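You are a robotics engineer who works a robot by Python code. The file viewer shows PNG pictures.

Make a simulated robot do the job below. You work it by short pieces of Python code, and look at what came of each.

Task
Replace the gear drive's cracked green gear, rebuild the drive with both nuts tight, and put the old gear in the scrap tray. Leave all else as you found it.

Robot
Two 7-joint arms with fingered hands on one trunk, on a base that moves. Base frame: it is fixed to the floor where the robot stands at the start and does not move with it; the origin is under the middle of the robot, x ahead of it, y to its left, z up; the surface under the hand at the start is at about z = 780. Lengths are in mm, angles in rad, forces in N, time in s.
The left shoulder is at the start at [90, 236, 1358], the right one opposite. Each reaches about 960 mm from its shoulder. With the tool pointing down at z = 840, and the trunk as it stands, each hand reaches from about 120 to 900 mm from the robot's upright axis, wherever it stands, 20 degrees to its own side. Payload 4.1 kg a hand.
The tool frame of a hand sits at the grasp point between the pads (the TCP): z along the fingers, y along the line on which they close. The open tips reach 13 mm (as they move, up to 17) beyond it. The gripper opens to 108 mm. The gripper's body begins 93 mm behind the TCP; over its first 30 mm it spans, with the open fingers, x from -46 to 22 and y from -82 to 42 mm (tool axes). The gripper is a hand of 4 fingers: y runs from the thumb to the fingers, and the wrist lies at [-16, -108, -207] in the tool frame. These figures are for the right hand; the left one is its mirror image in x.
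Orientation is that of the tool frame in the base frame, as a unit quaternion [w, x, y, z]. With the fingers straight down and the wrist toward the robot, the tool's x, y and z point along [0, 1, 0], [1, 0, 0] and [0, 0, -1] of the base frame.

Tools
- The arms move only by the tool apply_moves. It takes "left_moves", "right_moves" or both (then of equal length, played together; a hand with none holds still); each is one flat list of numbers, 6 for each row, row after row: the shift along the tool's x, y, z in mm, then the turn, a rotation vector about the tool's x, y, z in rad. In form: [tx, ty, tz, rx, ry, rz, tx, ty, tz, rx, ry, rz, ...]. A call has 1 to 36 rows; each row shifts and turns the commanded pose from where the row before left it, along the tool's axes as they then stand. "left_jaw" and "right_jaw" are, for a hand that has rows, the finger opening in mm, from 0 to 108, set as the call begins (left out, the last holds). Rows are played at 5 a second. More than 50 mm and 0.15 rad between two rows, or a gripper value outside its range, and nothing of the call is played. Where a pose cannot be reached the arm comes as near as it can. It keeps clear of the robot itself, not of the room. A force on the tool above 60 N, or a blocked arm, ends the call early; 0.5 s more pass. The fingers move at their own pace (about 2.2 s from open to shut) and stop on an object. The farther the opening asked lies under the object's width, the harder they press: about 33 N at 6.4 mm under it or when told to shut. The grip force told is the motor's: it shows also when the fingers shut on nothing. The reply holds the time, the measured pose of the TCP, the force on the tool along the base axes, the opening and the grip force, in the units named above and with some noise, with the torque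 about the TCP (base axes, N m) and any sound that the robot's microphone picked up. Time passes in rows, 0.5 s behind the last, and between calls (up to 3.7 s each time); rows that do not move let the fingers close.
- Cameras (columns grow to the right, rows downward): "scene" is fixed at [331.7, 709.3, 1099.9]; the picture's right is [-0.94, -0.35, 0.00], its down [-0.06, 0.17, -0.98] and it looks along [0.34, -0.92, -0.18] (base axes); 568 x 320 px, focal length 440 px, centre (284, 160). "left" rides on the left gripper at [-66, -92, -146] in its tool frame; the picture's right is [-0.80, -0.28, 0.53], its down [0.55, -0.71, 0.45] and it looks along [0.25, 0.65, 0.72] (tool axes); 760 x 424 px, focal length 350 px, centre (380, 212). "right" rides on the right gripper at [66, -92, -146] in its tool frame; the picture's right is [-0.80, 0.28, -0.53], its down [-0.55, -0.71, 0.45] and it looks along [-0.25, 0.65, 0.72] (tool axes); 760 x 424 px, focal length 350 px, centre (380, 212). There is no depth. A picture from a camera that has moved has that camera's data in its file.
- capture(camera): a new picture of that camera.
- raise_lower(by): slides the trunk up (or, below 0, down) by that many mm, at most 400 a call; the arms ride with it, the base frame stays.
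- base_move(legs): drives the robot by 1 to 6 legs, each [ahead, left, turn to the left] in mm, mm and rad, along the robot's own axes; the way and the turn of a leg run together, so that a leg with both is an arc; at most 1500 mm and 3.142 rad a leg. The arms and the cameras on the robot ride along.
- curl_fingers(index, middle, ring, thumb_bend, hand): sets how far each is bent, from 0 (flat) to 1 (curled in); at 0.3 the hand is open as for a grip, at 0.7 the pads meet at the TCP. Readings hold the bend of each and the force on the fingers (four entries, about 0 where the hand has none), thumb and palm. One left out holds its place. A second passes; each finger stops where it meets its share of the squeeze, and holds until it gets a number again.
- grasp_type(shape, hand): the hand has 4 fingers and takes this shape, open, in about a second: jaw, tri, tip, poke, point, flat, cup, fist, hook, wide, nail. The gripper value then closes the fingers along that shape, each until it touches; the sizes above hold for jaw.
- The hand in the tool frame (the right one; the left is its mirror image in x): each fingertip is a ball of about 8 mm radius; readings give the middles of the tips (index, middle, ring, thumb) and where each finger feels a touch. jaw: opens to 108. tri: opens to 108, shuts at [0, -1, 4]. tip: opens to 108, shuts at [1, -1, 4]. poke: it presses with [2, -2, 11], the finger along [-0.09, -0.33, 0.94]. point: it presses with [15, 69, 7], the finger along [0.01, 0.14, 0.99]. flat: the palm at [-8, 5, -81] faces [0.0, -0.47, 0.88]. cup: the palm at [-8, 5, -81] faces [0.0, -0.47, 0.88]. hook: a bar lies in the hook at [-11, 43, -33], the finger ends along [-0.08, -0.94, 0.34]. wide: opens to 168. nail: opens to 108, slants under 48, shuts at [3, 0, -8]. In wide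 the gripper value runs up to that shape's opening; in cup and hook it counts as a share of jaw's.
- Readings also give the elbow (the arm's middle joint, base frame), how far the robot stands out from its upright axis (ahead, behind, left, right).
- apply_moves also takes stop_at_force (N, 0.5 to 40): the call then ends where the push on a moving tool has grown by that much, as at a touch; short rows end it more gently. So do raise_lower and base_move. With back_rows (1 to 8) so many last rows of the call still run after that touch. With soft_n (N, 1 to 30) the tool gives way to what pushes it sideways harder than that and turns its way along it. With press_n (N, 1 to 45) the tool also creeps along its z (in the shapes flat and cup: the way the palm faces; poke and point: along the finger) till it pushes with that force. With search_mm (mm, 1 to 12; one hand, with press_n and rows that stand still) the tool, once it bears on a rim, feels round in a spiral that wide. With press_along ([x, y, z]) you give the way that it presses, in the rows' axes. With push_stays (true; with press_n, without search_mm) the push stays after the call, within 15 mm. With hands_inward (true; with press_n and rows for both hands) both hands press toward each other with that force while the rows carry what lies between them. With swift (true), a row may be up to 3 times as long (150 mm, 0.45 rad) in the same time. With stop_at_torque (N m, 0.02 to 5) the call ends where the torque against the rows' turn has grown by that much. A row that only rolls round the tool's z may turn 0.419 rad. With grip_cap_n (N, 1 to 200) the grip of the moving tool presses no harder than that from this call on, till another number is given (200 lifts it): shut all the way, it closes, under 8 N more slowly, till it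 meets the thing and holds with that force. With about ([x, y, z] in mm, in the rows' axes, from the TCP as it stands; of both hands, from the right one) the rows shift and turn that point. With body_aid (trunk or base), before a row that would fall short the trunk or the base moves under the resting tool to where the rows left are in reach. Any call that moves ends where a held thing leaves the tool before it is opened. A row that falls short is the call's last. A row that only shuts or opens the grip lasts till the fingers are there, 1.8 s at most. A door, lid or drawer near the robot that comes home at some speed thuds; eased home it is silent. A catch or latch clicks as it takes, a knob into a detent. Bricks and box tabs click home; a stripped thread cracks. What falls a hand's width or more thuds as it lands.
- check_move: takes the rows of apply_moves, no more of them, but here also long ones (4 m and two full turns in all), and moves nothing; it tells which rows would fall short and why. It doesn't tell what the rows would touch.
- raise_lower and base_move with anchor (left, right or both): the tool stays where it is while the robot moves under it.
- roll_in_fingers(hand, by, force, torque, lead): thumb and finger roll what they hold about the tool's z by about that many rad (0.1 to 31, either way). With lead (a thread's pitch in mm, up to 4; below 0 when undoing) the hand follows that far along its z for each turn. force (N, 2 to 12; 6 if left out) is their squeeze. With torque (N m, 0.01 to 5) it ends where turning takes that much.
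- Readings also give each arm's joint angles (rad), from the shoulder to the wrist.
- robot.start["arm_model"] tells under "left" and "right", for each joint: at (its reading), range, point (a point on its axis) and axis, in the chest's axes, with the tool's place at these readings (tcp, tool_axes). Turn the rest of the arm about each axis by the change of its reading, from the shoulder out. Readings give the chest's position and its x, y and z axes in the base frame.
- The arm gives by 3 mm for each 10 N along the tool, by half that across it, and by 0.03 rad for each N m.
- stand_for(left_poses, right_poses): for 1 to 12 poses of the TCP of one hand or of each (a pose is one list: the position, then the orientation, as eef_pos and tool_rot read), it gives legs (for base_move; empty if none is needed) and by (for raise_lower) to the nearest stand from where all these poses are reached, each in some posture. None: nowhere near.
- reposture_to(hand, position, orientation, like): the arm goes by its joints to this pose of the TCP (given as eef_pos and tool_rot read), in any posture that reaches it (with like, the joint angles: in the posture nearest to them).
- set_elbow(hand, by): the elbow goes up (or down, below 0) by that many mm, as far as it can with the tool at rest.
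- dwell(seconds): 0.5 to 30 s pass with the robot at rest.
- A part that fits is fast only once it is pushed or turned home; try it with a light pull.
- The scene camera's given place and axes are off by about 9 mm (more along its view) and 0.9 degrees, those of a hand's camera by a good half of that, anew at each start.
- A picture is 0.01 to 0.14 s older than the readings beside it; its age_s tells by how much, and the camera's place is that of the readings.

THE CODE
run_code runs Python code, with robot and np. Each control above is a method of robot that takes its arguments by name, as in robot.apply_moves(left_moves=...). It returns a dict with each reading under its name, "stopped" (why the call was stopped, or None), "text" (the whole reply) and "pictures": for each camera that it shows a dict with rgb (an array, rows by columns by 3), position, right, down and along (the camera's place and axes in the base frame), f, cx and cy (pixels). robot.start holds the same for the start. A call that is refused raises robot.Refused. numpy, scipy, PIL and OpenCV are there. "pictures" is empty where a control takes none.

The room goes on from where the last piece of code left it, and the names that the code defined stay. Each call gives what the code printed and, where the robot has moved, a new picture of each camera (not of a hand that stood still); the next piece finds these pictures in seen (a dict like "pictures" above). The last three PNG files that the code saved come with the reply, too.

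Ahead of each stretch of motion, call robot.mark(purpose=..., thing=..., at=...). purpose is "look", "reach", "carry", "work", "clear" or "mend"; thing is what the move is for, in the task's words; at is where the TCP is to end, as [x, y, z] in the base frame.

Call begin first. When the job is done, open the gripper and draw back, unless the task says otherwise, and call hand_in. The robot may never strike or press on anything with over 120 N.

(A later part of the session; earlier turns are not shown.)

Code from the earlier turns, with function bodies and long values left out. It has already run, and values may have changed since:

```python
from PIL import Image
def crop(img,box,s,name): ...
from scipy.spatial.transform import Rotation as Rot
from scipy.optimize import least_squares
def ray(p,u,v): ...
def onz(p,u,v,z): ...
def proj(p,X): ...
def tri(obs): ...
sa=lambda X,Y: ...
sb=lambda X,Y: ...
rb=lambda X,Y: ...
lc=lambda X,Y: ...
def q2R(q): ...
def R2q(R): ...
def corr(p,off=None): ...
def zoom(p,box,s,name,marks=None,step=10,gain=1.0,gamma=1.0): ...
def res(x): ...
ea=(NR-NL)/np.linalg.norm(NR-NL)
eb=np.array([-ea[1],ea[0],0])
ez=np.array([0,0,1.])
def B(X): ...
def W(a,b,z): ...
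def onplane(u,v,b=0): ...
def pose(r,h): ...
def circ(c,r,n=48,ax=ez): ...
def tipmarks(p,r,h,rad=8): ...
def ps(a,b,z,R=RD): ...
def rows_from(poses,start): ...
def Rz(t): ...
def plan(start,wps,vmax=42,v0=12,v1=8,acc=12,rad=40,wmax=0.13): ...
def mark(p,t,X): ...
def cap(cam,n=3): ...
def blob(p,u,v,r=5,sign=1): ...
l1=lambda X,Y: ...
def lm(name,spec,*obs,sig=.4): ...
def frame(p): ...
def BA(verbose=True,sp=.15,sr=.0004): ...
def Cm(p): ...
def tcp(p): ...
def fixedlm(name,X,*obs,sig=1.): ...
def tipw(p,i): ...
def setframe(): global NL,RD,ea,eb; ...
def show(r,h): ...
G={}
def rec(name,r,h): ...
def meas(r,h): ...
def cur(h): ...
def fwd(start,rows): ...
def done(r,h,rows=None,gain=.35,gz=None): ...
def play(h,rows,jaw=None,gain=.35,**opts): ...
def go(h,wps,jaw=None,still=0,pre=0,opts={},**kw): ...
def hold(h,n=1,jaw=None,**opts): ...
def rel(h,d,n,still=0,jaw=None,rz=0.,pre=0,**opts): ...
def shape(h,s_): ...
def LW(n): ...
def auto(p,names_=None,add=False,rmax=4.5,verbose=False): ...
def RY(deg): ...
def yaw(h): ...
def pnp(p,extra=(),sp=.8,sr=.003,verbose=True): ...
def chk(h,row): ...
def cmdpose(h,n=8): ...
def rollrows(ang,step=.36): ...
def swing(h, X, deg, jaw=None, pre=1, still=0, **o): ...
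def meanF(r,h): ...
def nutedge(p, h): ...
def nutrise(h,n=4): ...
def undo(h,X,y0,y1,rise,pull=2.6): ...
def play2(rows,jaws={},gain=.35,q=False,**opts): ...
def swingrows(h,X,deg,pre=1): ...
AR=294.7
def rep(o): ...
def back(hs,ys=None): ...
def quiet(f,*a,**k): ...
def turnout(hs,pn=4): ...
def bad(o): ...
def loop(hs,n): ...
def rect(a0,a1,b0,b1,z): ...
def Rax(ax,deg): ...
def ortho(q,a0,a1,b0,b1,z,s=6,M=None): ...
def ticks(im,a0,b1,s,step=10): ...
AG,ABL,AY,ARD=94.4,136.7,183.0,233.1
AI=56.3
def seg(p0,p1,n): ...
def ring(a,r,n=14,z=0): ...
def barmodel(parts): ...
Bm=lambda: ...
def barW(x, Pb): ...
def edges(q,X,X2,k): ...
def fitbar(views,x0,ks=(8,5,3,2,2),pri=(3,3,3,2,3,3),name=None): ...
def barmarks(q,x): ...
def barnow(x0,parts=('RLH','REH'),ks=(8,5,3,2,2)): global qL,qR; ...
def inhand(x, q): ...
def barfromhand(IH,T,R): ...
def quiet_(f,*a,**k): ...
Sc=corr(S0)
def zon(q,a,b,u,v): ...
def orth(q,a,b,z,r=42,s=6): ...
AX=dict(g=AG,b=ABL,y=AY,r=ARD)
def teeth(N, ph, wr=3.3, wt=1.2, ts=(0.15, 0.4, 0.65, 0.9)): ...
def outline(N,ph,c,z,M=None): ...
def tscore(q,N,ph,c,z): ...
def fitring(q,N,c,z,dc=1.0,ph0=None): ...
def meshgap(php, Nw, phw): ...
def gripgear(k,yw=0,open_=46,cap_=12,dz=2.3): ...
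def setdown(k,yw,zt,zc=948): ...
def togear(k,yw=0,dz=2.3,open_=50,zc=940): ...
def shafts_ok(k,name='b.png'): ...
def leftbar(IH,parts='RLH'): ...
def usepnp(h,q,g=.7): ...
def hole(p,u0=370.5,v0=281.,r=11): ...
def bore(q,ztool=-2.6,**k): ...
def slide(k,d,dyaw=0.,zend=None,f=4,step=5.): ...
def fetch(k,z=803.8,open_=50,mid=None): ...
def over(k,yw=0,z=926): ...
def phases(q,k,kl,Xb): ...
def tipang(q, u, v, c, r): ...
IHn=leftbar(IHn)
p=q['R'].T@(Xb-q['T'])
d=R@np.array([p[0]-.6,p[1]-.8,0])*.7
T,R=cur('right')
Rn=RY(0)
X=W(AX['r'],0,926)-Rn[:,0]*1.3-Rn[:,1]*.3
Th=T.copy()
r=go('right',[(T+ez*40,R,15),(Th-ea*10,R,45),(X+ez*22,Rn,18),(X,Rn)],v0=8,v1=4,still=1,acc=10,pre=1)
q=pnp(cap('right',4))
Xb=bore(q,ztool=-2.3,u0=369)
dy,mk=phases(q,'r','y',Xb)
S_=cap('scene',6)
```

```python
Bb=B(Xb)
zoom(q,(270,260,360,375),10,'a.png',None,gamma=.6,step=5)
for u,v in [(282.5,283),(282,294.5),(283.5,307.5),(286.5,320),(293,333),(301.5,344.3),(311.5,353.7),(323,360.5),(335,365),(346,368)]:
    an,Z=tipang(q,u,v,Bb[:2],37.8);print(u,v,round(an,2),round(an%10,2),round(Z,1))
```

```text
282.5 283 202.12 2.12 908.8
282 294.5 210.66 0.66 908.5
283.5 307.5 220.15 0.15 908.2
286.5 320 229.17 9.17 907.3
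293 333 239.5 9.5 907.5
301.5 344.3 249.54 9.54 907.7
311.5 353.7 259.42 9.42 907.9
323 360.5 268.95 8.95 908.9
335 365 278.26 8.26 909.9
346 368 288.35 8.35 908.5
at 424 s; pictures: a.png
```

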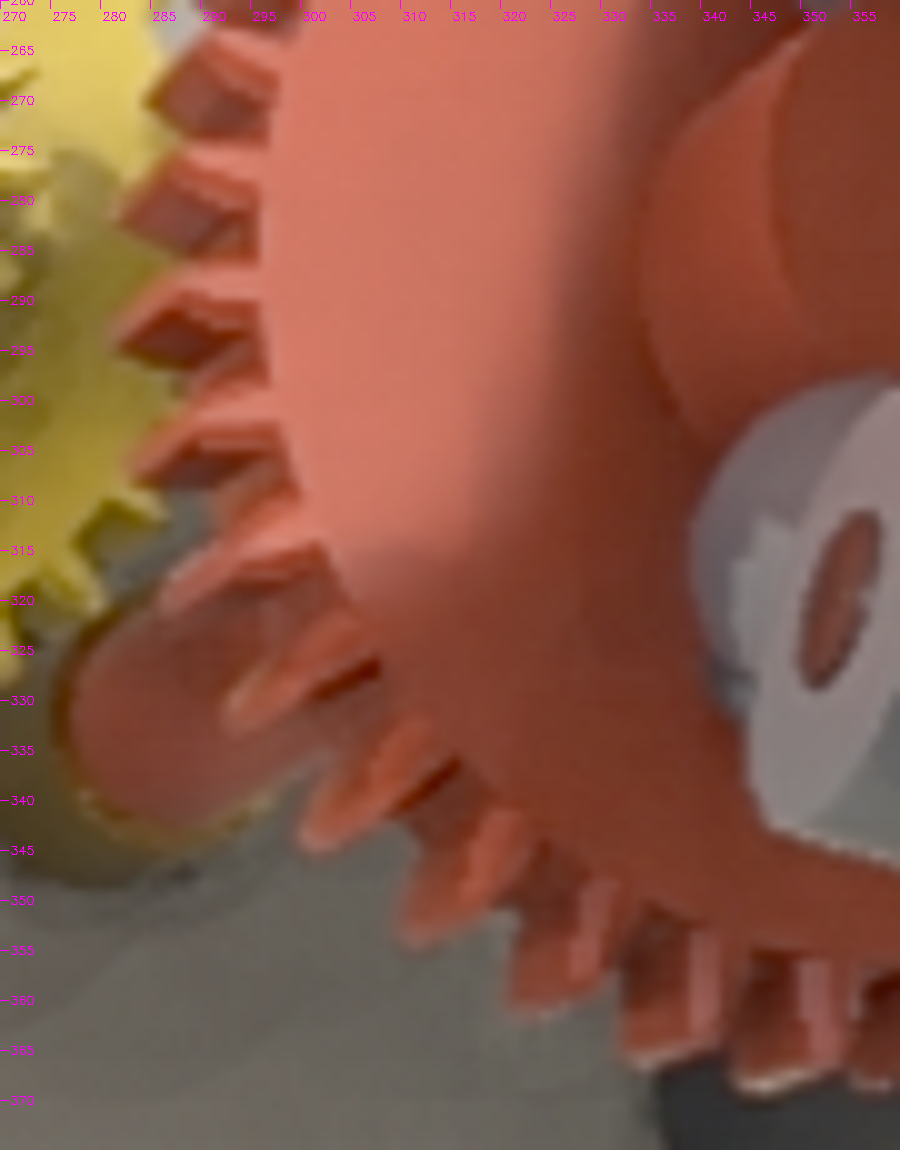

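```python
mark('carry','red gear',W(AX['r'],0,877))
T,R=cur('right');d=ea*.4-eb*.3;R2=R@Rz(np.radians(3.9))
ps_=[(T+d*.7-ez*2,R@Rz(np.radians(2.4))),(T+d-ez*5.5,R2)]+[(T+d-ez*z,R2) for z in [8,10,12,14,17,21]+list(np.linspace(21,T[2]-875.3,7)[1:])]
r=play('right',rows_from(ps_,(T,R))+[0.]*12,gain=.2,stop_at_force=5)
q=pnp(cap('right'));zoom(q,(180,150,520,400),3,'a.png',gamma=.8)
shafts_ok('r')
```

```text
t=427.3 right est=[234.82  -0.18 875.64] pred=[234.87  -0.21 875.3 ] read=[234.23   0.15 877.2 ] cam=[234.97  -0.23 876.8 ] rot=[-0.09  0.04  3.85]
   Fabz=[ 0.22 -0.01  1.6 ] Mabz=[0.06, 0.02, 0.02] w=18.9 g=12.1 stop=None
   tips [[9.0, 15.2, 4.0], [-9.9, 13.1, 3.9], [-27.1, -4.6, -71.6], [-0.9, -18.5, 2.8]] ff [5.7, 4.5, 0.1, 0.0, 9.2, 0.0]
   > right_touch: [[7.8, 9.7, 4.1], [-6.3, 9.0, 4.5], -, [1.1, -12.7, 2.8]]
   > stops so far: 1
pnp n 6 cost 0.7 TCP [234.83  -0.65 877.47] rot [-0.01, 0.07, 3.84]
at 427 s; pictures: scene, right, a.png, b.png
```

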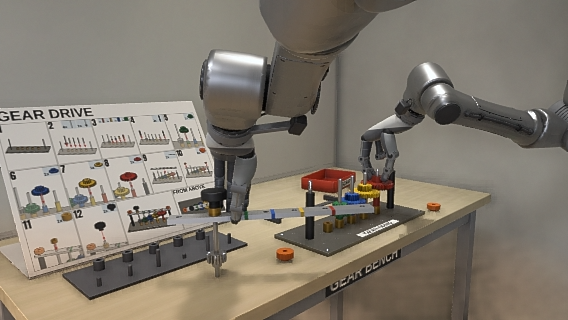

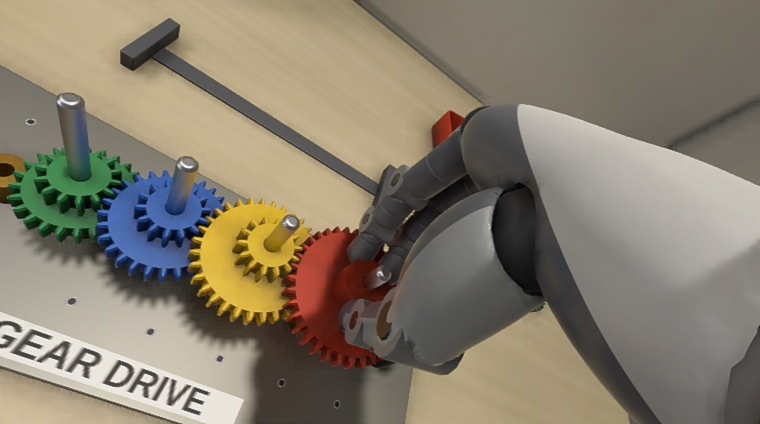

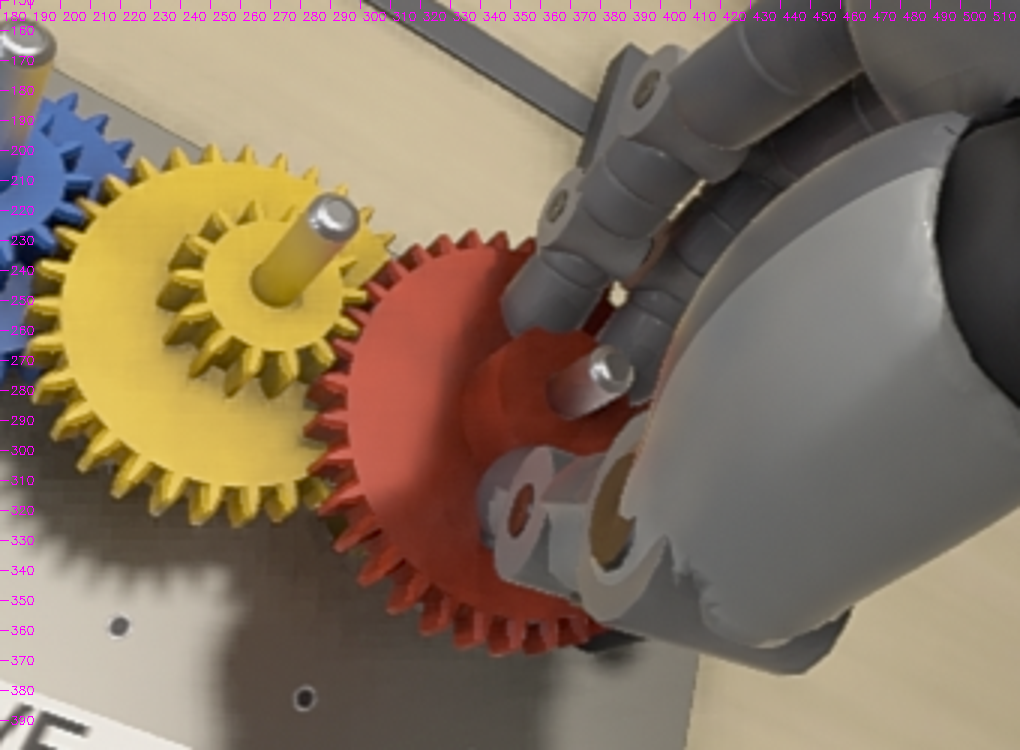

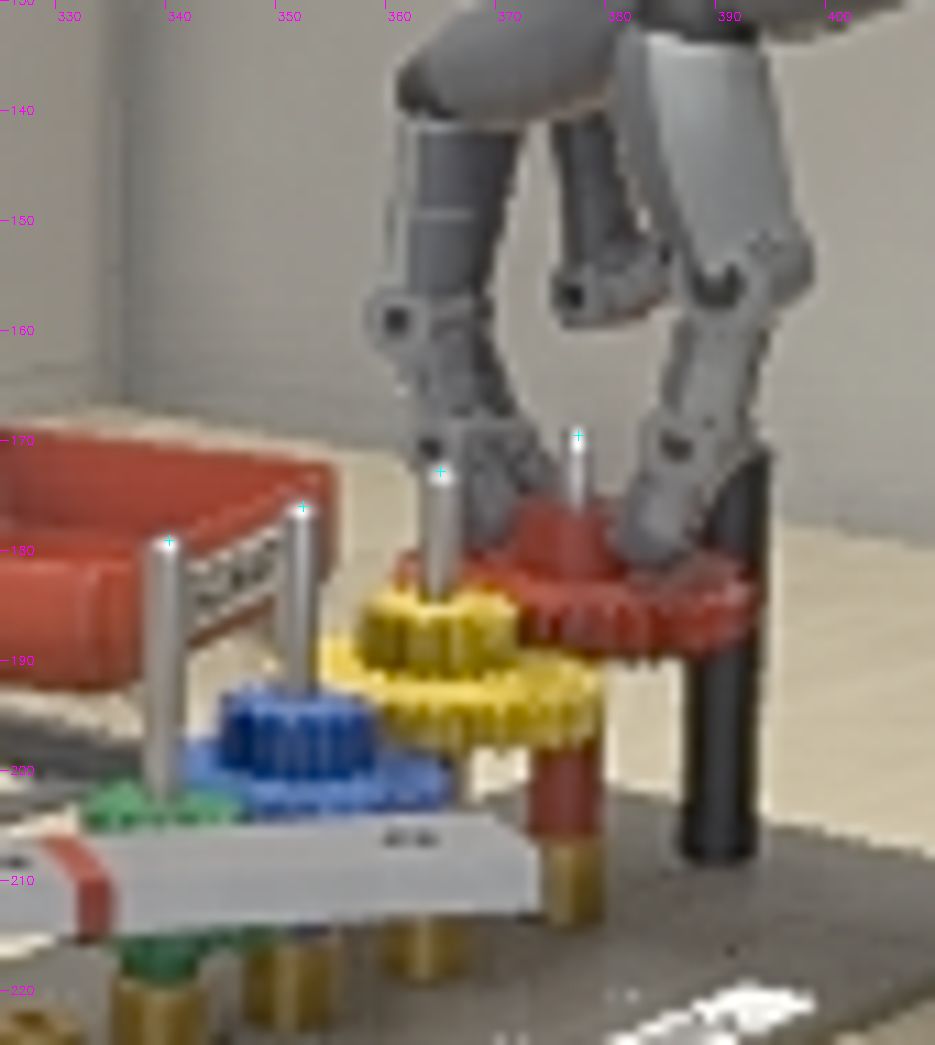

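```python
IHn=leftbar(IHn)
def handfor(IH,x):
    x=np.array(x,float);Rb=Bm()@Rot.from_rotvec(np.radians(x[3:])).as_matrix();R=Rb@IH[1].T
    return barW(x,[100,0,0])-R@IH[0],R
qL=pnp(cap('left'));xb=barfromhand(IHn,qL['T'],qL['R']);print('bar now',xb,'est hand',B(cur('left')[0]))
print('est-based',barfromhand(IHn,*cur('left')))
def leftpath():
    x0=barfromhand(IHn,*cur('left'))
    xs=[([x0[0],x0[1],48,0,.3,-40],25),([-198,-70,60,0,.6,-20],60),([-8,-70,60,0,1.2,0],50),([0,0,44,0,1.6,0],14),([0,0,33,0,1.8,0],0)]
    s_=cur('left');return rows_from(plan(s_,[(*handfor(IHn,x),rr) for x,rr in xs],vmax=36,v0=6,v1=4,acc=7),s_)
rowsL=leftpath();print(len(rowsL)/6,B(fwd(cur('left'),rowsL)[0]))
T,R=cur('right');Th=T.copy();Th[2]=945
rowsR=[0.]*6+rows_from(plan((T,R),[(Th,R,25),(W(375,-20,985),RY(10))],v0=8,v1=8,acc=10),(T,R));print(len(rowsR)/6)
n=max(len(rowsL),len(rowsR))
print(robot.check_move(left_moves=rowsL+[0.]*(n-len(rowsL)),right_moves=rowsR+[0.]*(n-len(rowsR)))['text'])
p=cap('left');Image.fromarray(p['rgb']).save('a.png')
```

```text
left: 13.5 [[-10.5, 22.2, 6.0], [8.6, 20.3, 6.2], [-1.0, -10.8, 4.4]] [[-11.5, 19.1, 7.6], [9.3, 18.7, 7.2], None, [-1.0, -9.2, 4.2]]
   in hand: p [-11.56   5.18   0.93] ang [-5.48, -7.11, 0.58]
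pnp n 1 cost 0.1 TCP [-199.95  -19.99  889.67] rot [-5.06, 4.06, 39.82]
bar now [-287.8   -23.28   -2.05   -2.64   -0.89  -39.22] est hand [-200.13  -20.28  887.64]
est-based [-287.99  -23.6    -4.09   -2.67   -0.86  -39.34]
17.0 [ 88.62  -5.2  925.22]
10.0
every row is in reach
left fingertips at the last pose, as now bent (base frame): [[557.0, -188.0, 919.0], [564.0, -170.0, 922.0], [581.0, -158.0, 932.0], [531.0, -166.0, 920.0]]
right fingertips at the last pose, as now bent (base frame): [[426.0, -424.0, 982.0], [415.0, -439.0, 982.0], [390.0, -442.0, 1057.0], [393.0, -413.0, 983.0]]
at 427 s; pictures: scene, a.png
```

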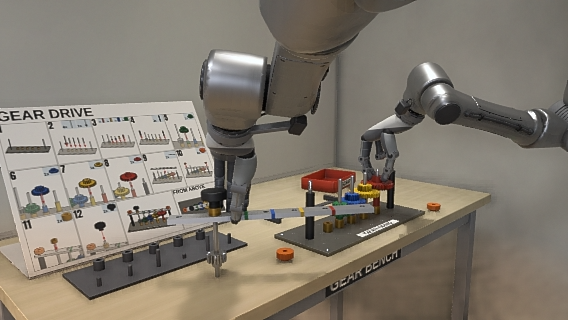

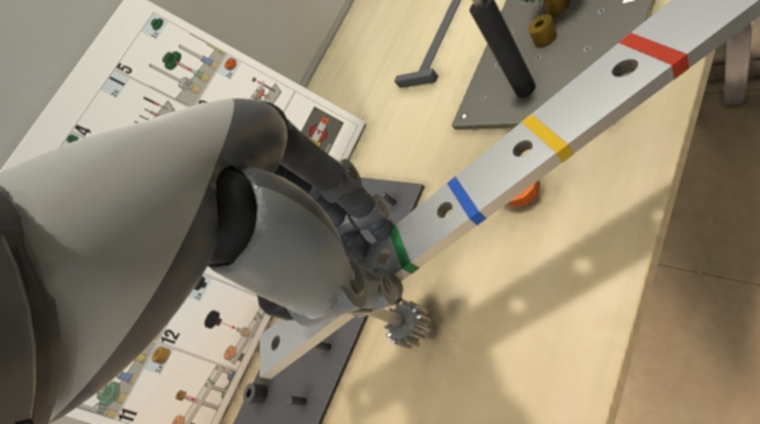

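```python
mark('clear','red gear',W(375,-20,985))
r=play('right',rowsR,jaw=48)
qR=pnp(cap('right',4));usepnp('right',qR)
zoom(qR,(0,60,400,400),3,'a.png',[proj(qR,W(a,0,894)) for a in AX.values()]+[proj(qR,W(AR,0,905.5))],gamma=.8,step=20)
S_=cap('scene',6);zoom(S_,(295,150,405,240),10,'b.png',[proj(Sc,W(a,0,894)) for a in AX.values()]+[proj(Sc,W(a,0,905.5)) for a in (0,AR)]+[proj(Sc,W(AI,0,809))],gamma=.8)
```

```text
t=431.1 right est=[375.03 -19.73 985.26] pred=[375. -20. 985.] read=[375.05 -19.1  985.9 ] cam=[375.11 -19.37 985.59] rot=[-0.02 -0.43  9.8 ]
   Fabz=[ 0.36 -0.06  0.  ] Mabz=[0.01, -0.03, 0.02] w=48.6 g=0.1 stop=None
   tips [[8.9, 31.6, 3.7], [-10.1, 32.8, 3.6], [-26.7, -7.2, -59.6], [-3.6, -31.8, 3.7]] ff [0.0, 0.0, 0.0, 0.0, 0.0, 0.0]
   > stops so far: 1
pnp n 2 cost 0.8 TCP [375.2  -20.35 985.56] rot [0.2, -0.39, 9.83]
at 431 s; pictures: scene, right, a.png, b.png
```

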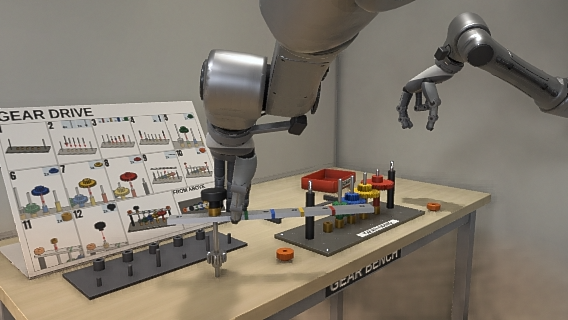

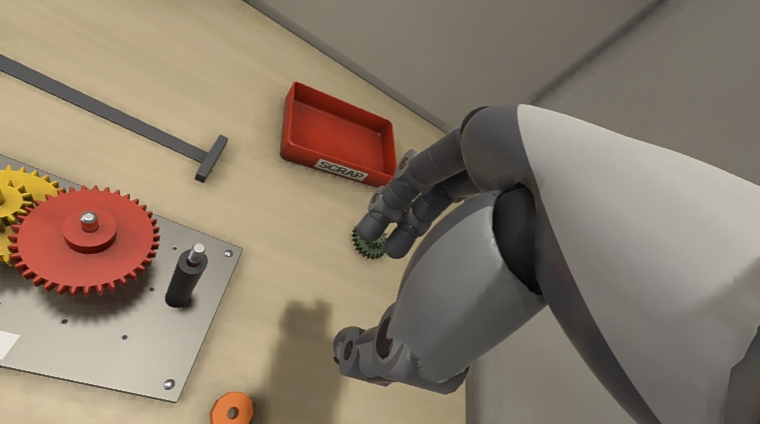

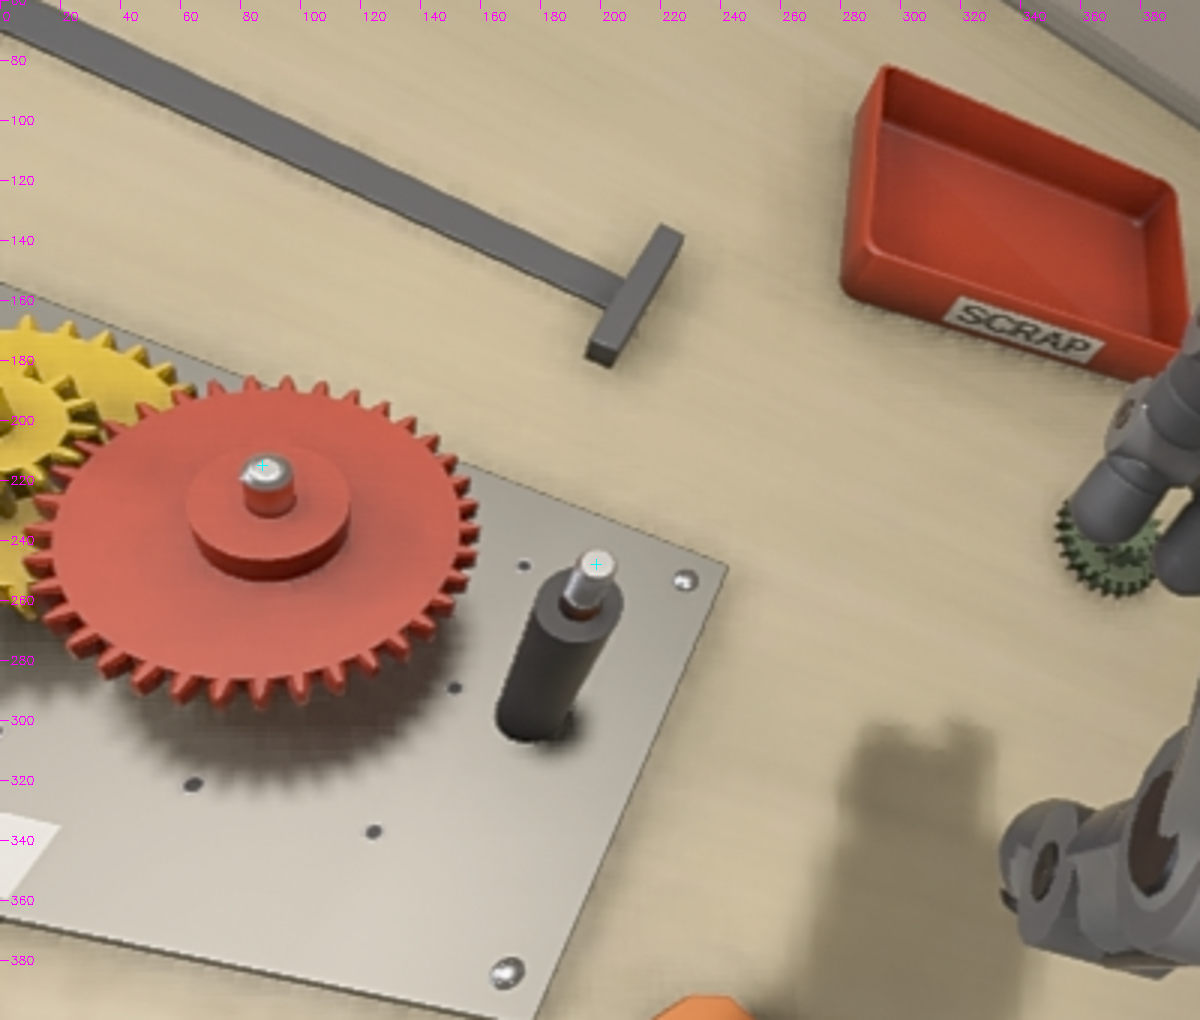

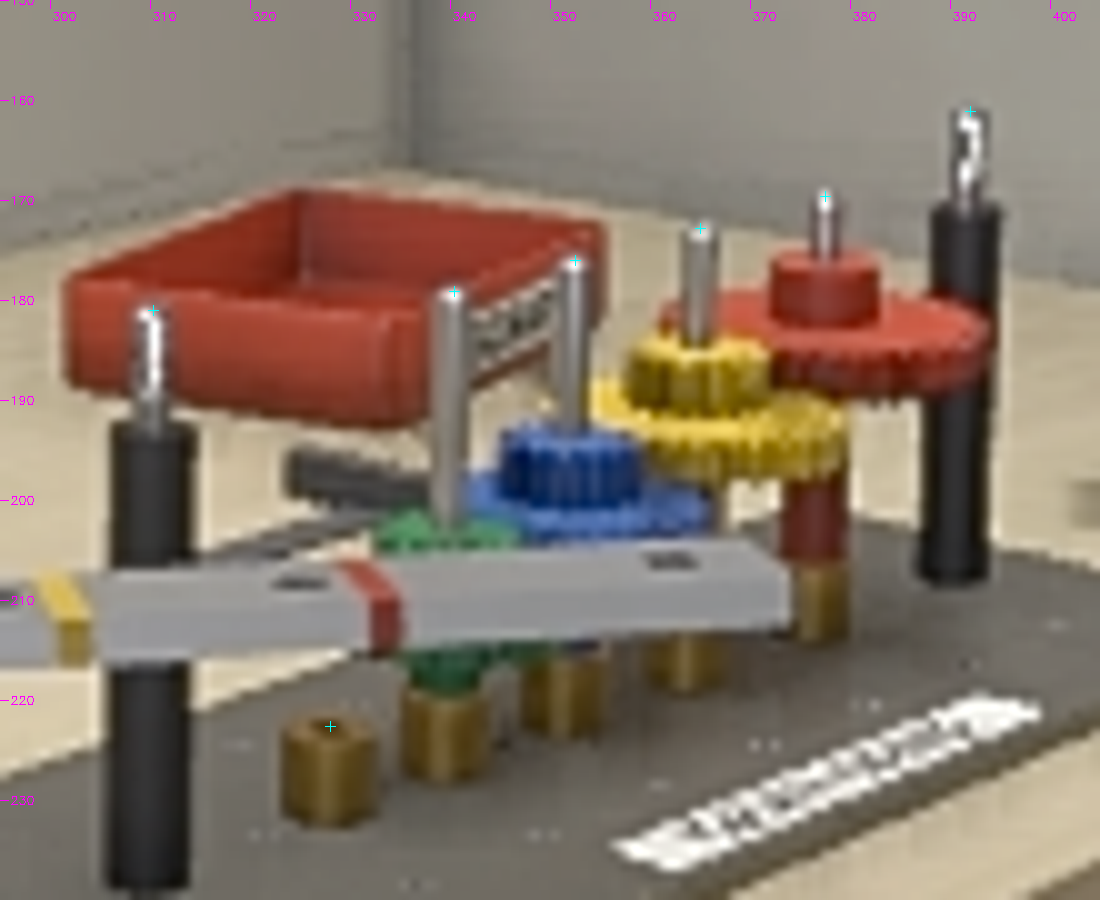

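```python
IHn=leftbar(IHn);rowsL=leftpath();Tend=fwd(cur('left'),rowsL)[0]
mark('carry','top bar',Tend)
r=play('left',rowsL)
def barlook(IH,save=True,ks=(4,3,2,2),n=2):
    global qL,qR,S_
    qL=pnp(cap('left',n));qR=pnp(cap('right',n),verbose=False);S_=cap('scene',n)
    x0=barfromhand(IH,qL['T'],qL['R']);print('pred',x0)
    x=fitbar([(qL,'RLH'),(qR,'REH')],x0,ks,pri=(2,2,2,.7,2,2))
    IH2=inhand(x,qL)
    if save:
        zoom(qL,(240,0,760,400),2.4,'a.png',barmarks(qL,x),gamma=.8,step=20)
        zoom(qR,(0,120,300,360),4,'b.png',barmarks(qR,x)+[proj(qR,W(AR,0,905.5))],gamma=.8,step=20)
        zoom(S_,(290,135,405,240),9,'c.png',[proj(Sc,W(AI,0,809)),proj(Sc,barW(x,[AI,0,-105.5]))]+[proj(Sc,barW(x,[a,0,0])) for a in (0,AR)],gamma=.8)
    print('tip',B(barW(x,[AI,0,-105.5]))-[AI,0,809])
    return x,IH2
xb,IH4=barlook(IHn,ks=(6,4,3,2,2))
```

```text
left: 14.0 [[-10.5, 22.2, 6.0], [8.6, 20.3, 6.2], [-1.0, -10.8, 4.4]] [[-11.2, 19.9, 7.6], [8.7, 19.4, 7.2], None, [-1.3, -9.8, 3.2]]
   in hand: p [-11.57   5.18   0.93] ang [-5.46, -7.11, 0.6]
t=434.7 left est=[ 88.92  -5.01 925.52] pred=[ 88.62  -5.19 925.23] read=[ 89.15  -4.37 925.3 ] cam=[ 89.84  -4.96 926.82] rot=[-5.18  8.92  0.42]
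   Fabz=[ 0.21 -0.46 -2.3 ] Mabz=[-0.0, -0.04, 0.03] w=19.7 g=13.4 stop=None
   tips [[-10.5, 22.2, 6.0], [8.6, 20.3, 6.2], [28.5, 32.2, -0.6], [-1.0, -10.8, 4.4]] ff [6.2, 7.1, 0.0, 0.0, 13.2, 0.0]
   > left_touch: [[-10.6, 19.0, 6.6], [8.4, 19.3, 7.3], -, [-1.3, -8.3, 4.5]]
   > stops so far: 1
pnp n 4 cost 1.1 TCP [ 89.43  -3.95 926.69] rot [-5.26, 8.92, 0.39]
pred [ 0.79  1.3  34.45 -0.17  1.8   0.31]
bar [1.58, -0.52, 33.1, 0.08, 1.0, 1.59] sd [0.08, 0.25, 0.24, 0.5, 0.1, 0.09] med 1.35 140
   hole offsets {'L': [1.5, -3.3, 34.8], 'i': [1.5, -1.7, 33.9], 'g': [1.5, -0.7, 33.2], 'b': [1.4, 0.5, 32.5], 'y': [1.4, 1.8, 31.6], 'r': [1.4, 3.2, 30.8], 'R': [1.4, 4.9, 29.7]}
   in hand: p [-12.56   3.26   1.97] ang [-5.31, -7.85, 1.94]
tip [-0.24 -1.62  9.38]
at 435 s; pictures: scene, left, a.png, b.png, c.png
```

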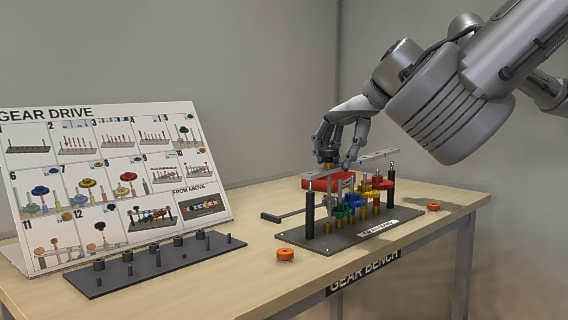

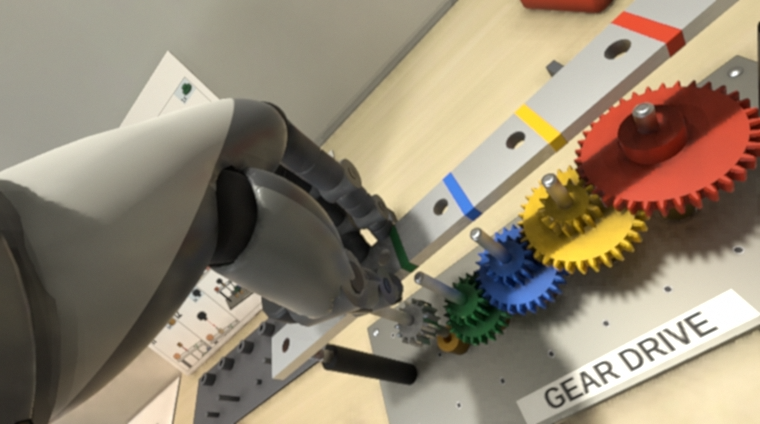

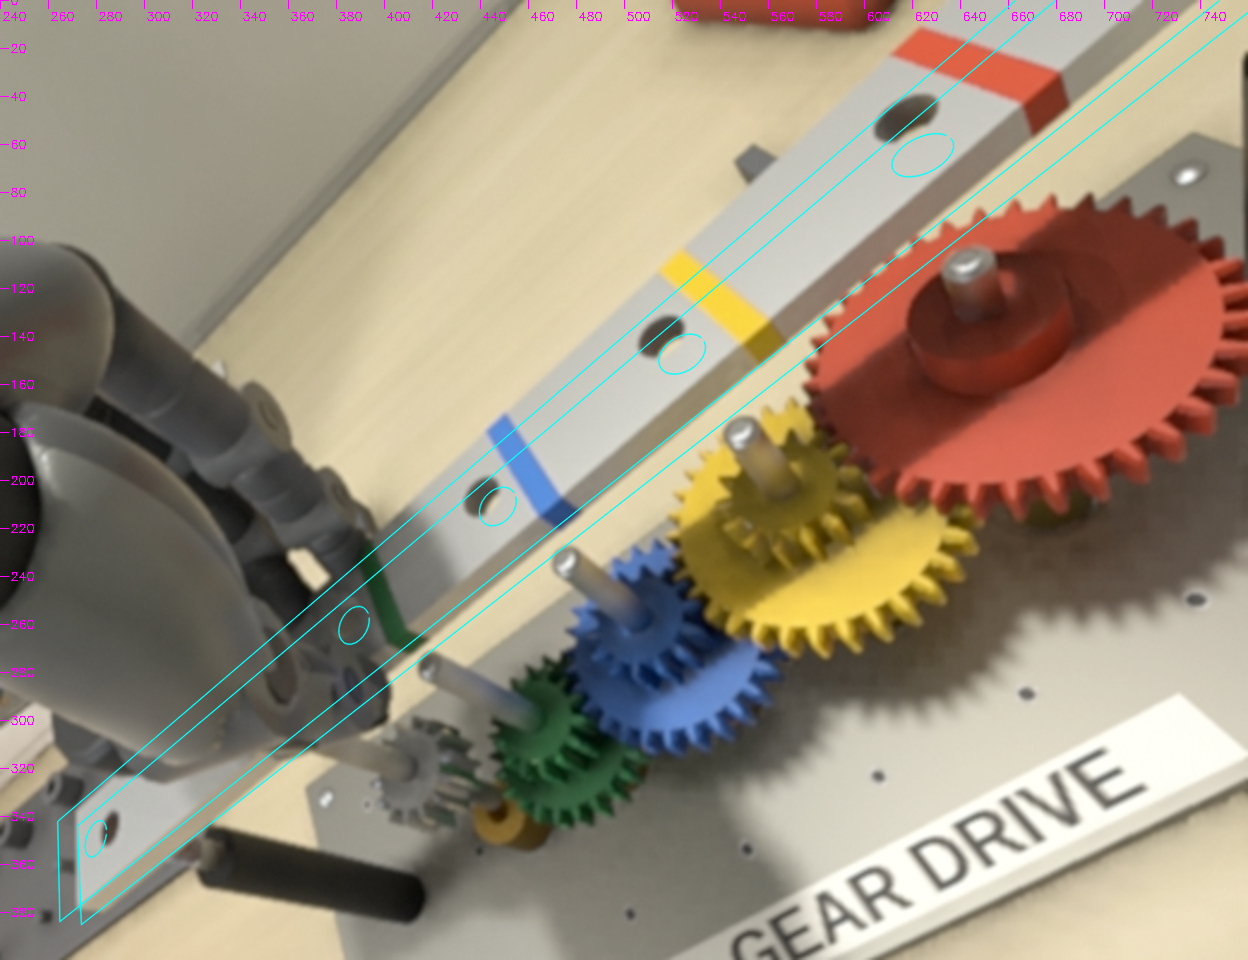

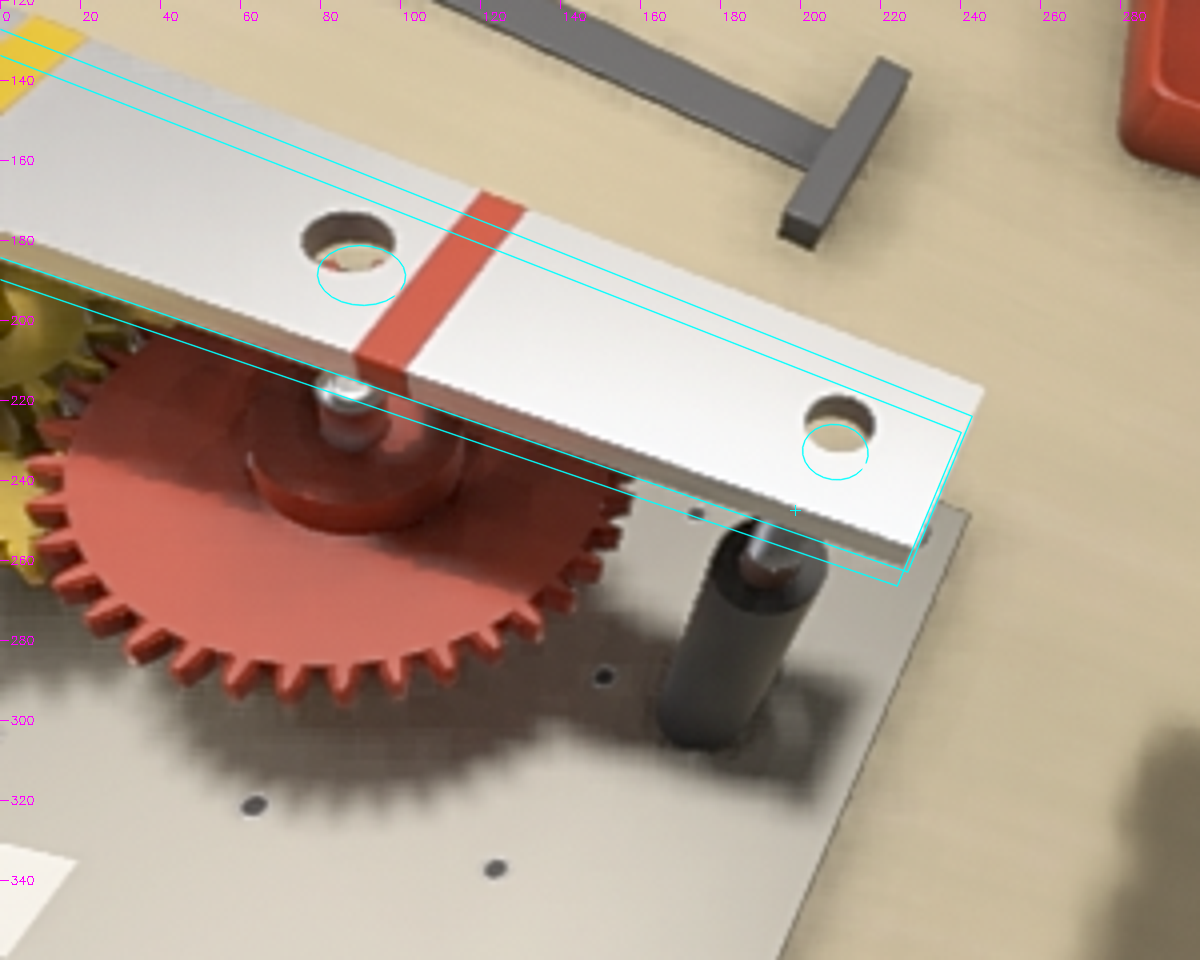

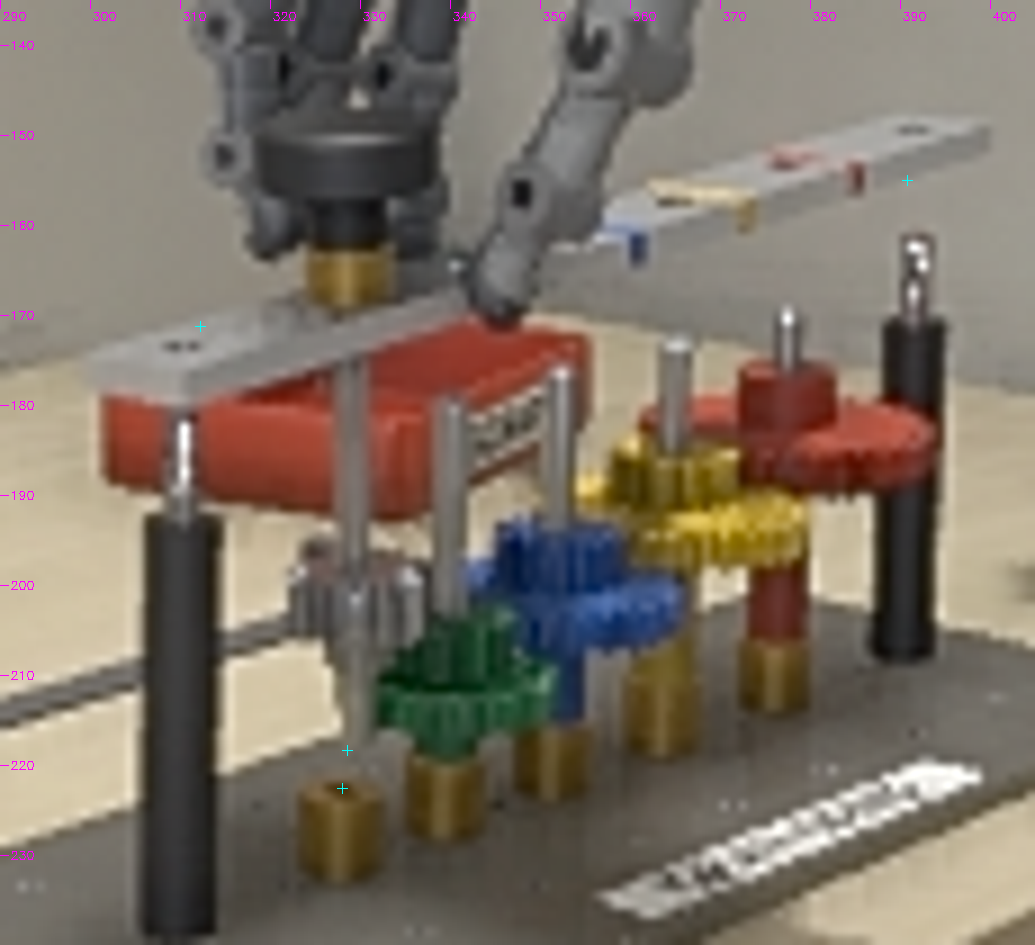

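```python
def fitpts(obs,x0):
    f=lambda x:np.r_[np.ravel([proj(q,barW(x,[a,0,0]))-uv for q,a,uv in obs]),(x[3]-x0[3])/.3]
    s_=least_squares(f,x0);print(s_.x,s_.fun.round(1));return s_.x
x1=fitpts([(qL,ARD,(617,49)),(qL,AY,(516,140)),(qL,ABL,(441,206)),(qL,0,(286,345)),(qR,ARD,(87,180)),(qR,AR,(210,225.5))],np.array([0,0,33,-.17,-2,0.]))
x1=fitbar([(qL,'RLH'),(qR,'REH')],x1,(3,2,2),pri=(2,2,2,.7,2,2));IH4=inhand(x1,qL)
print(robot.capture(camera='scene')['text'][:200])
xb,IH5=barlook(IH4,ks=(5,3,2,2))
```

```text
[ 0.93  1.74 34.55 -0.17 -2.82  0.29] [ 0.5  0.3 -0.2 -0.1 -0.1  0.7 -0.1 -0.3 -0.1 -0.6  0.8 -0.  -0. ]
bar [0.78, 1.11, 34.98, -0.98, -2.84, 0.3] sd [0.06, 0.12, 0.1, 0.22, 0.05, 0.04] med 0.67 231
   hole offsets {'L': [1.2, 0.4, 30.0], 'i': [1.2, 0.8, 32.8], 'g': [1.1, 1.0, 34.7], 'b': [1.1, 1.2, 36.8], 'y': [1.0, 1.5, 39.1], 'r': [0.9, 1.8, 41.6], 'R': [0.9, 2.1, 44.6]}
   in hand: p [-11.48   5.05   0.39] ang [-6.26, -11.75, 0.75]
taken
pnp n 4 cost 1.0 TCP [ 89.43  -3.96 926.71] rot [-5.26, 8.92, 0.39]
pred [ 0.79  1.11 35.   -0.98 -2.84  0.3 ]
bar [0.78, 1.09, 35.0, -1.01, -2.85, 0.3] sd [0.06, 0.12, 0.09, 0.21, 0.05, 0.04] med 0.65 231
   hole offsets {'L': [1.2, 0.4, 30.1], 'i': [1.2, 0.7, 32.8], 'g': [1.1, 0.9, 34.7], 'b': [1.1, 1.2, 36.8], 'y': [1.0, 1.5, 39.1], 'r': [0.9, 1.7, 41.6], 'R': [0.9, 2.1, 44.7]}
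   in hand: p [-11.48   5.04   0.39] ang [-6.29, -11.76, 0.74]
tip [ 6.08 -1.    8.48]
at 435 s; pictures: a.png, b.png, c.png
```

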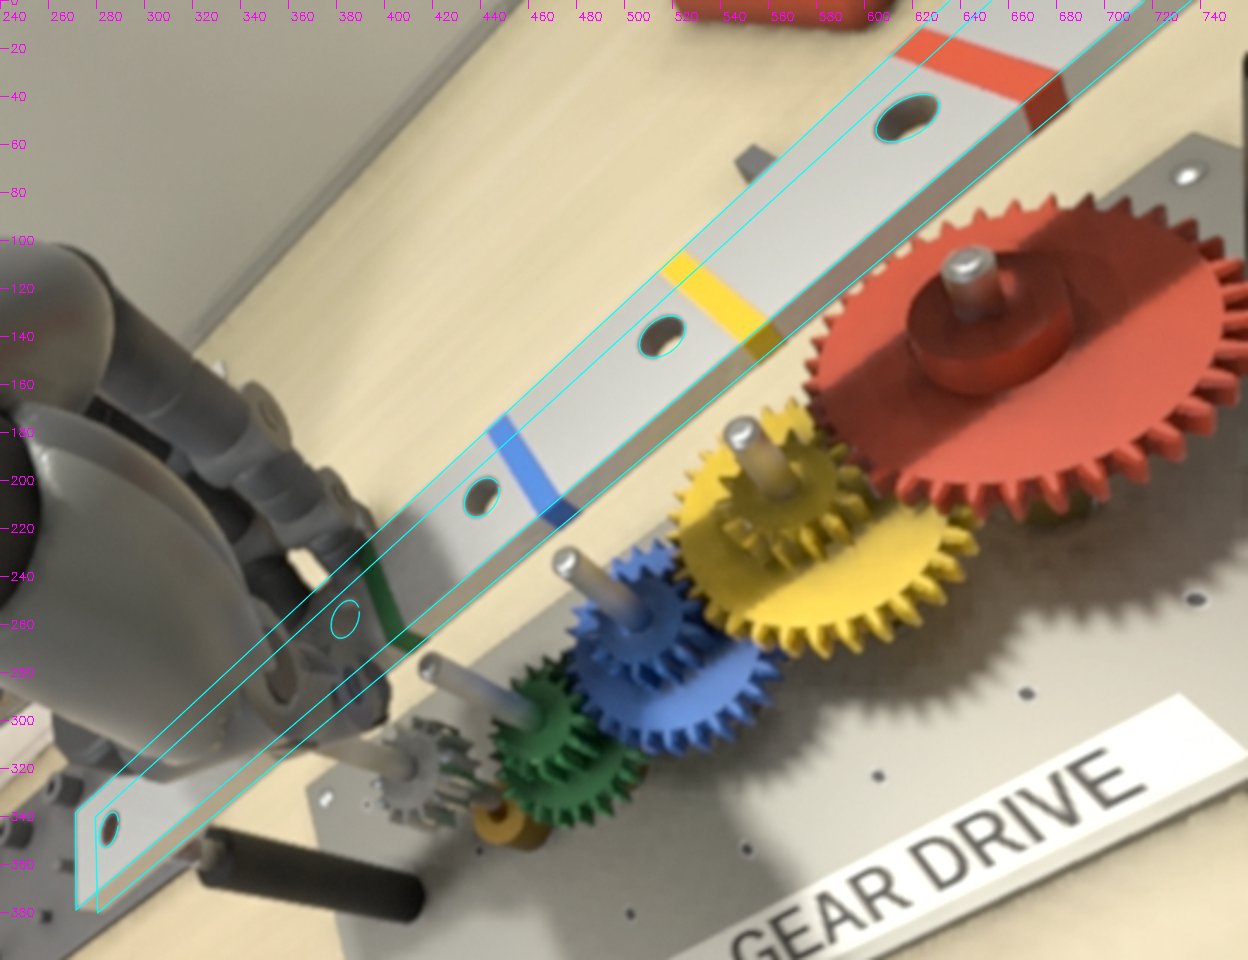

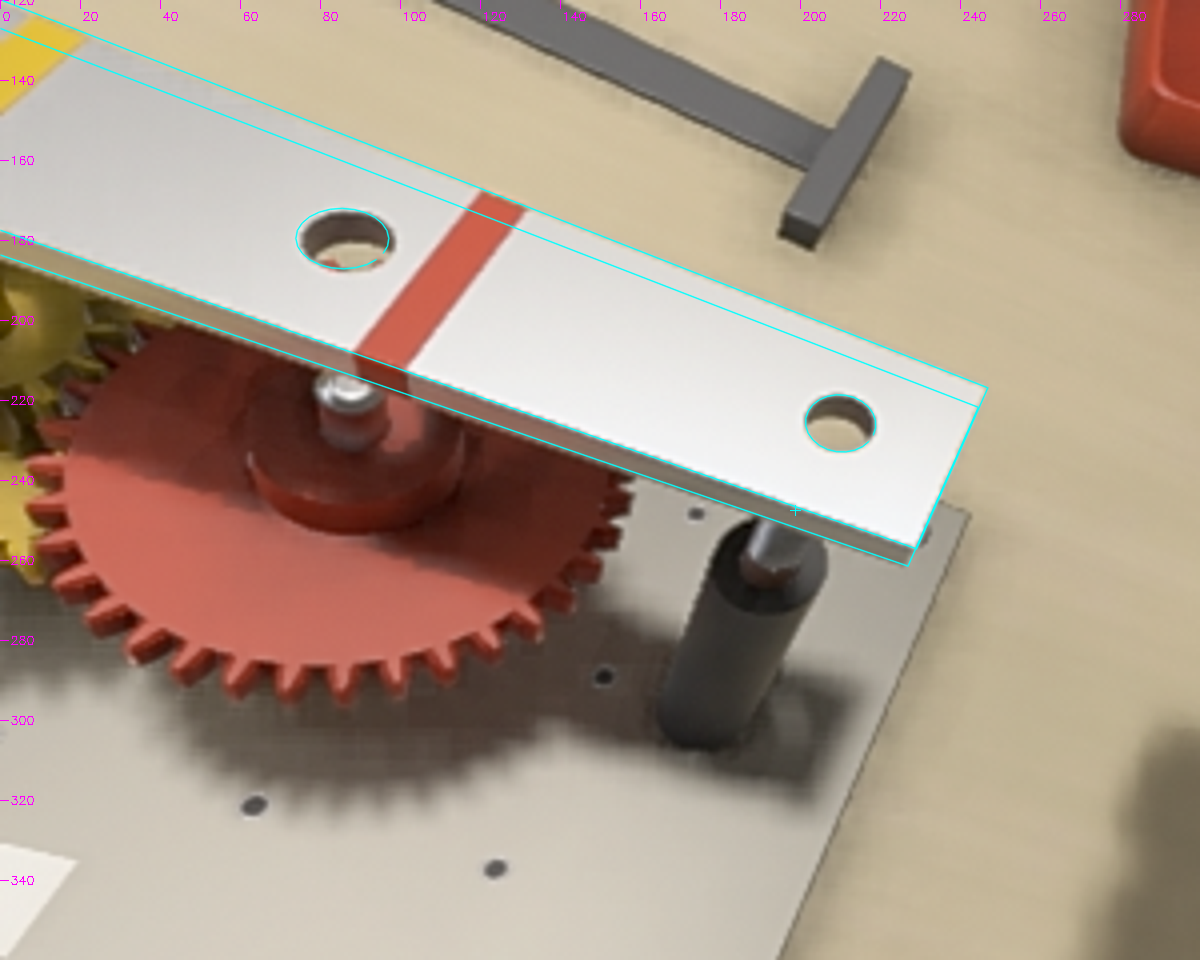

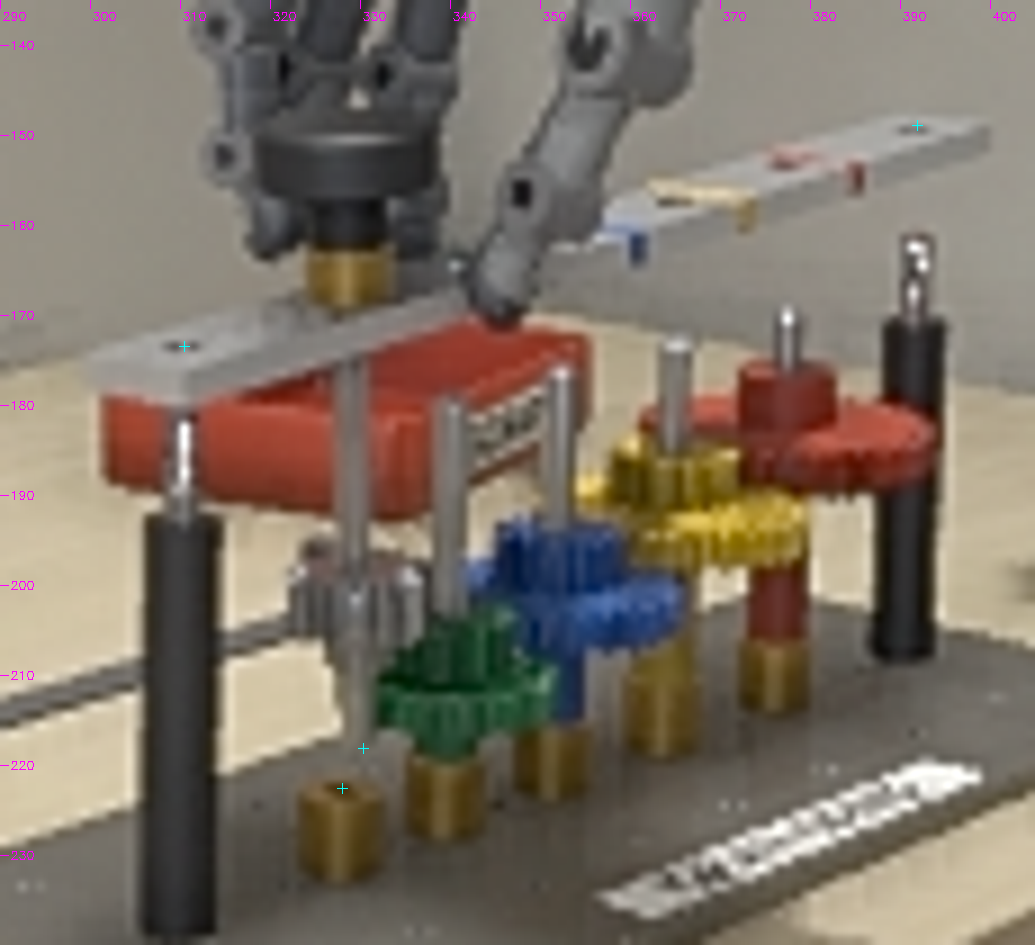

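```python
qL=pnp(cap('left',6));S_=cap('scene',8)
def shaftmarks(q,x):
    return [proj(q,barW(x,[e[0]+[0,0,z] for e in ring(AI,rr,24)])) for z,rr in ((-105.5,3),(-104.5,4),(-62.5,4))]+[proj(q,np.array([W(*(e[0]+[0,0,809])) for e in ring(AI,4.2,24)]))]
zoom(qL,(370,285,480,365),11,'a.png',shaftmarks(qL,xb),gamma=.7,step=5)
zoom(qL,(370,285,480,365),11,'b.png',None,gamma=.7,step=5)
zoom(S_,(315,165,345,235),16,'c.png',[proj(Sc,barW(xb,[AI,0,z])) for z in (-10,-40,-70,-105.5)]+[proj(Sc,W(AI,0,809))],gamma=.8,step=5)
for d in (ea,eb,ez): print(proj(Sc,W(AI,0,815)+d)-proj(Sc,W(AI,0,815)),proj(qL,W(AI,0,815)+d)-proj(qL,W(AI,0,815)))
```

```text
pnp n 4 cost 1.0 TCP [ 89.43  -3.96 926.69] rot [-5.26, 8.92, 0.39]
[ 0.31 -0.11] [ 0.99 -0.65]
[-0.38 -0.11] [-0.47 -1.18]
[ 0.01 -0.47] [-0.73 -0.26]
at 435 s; pictures: a.png, b.png, c.png
```

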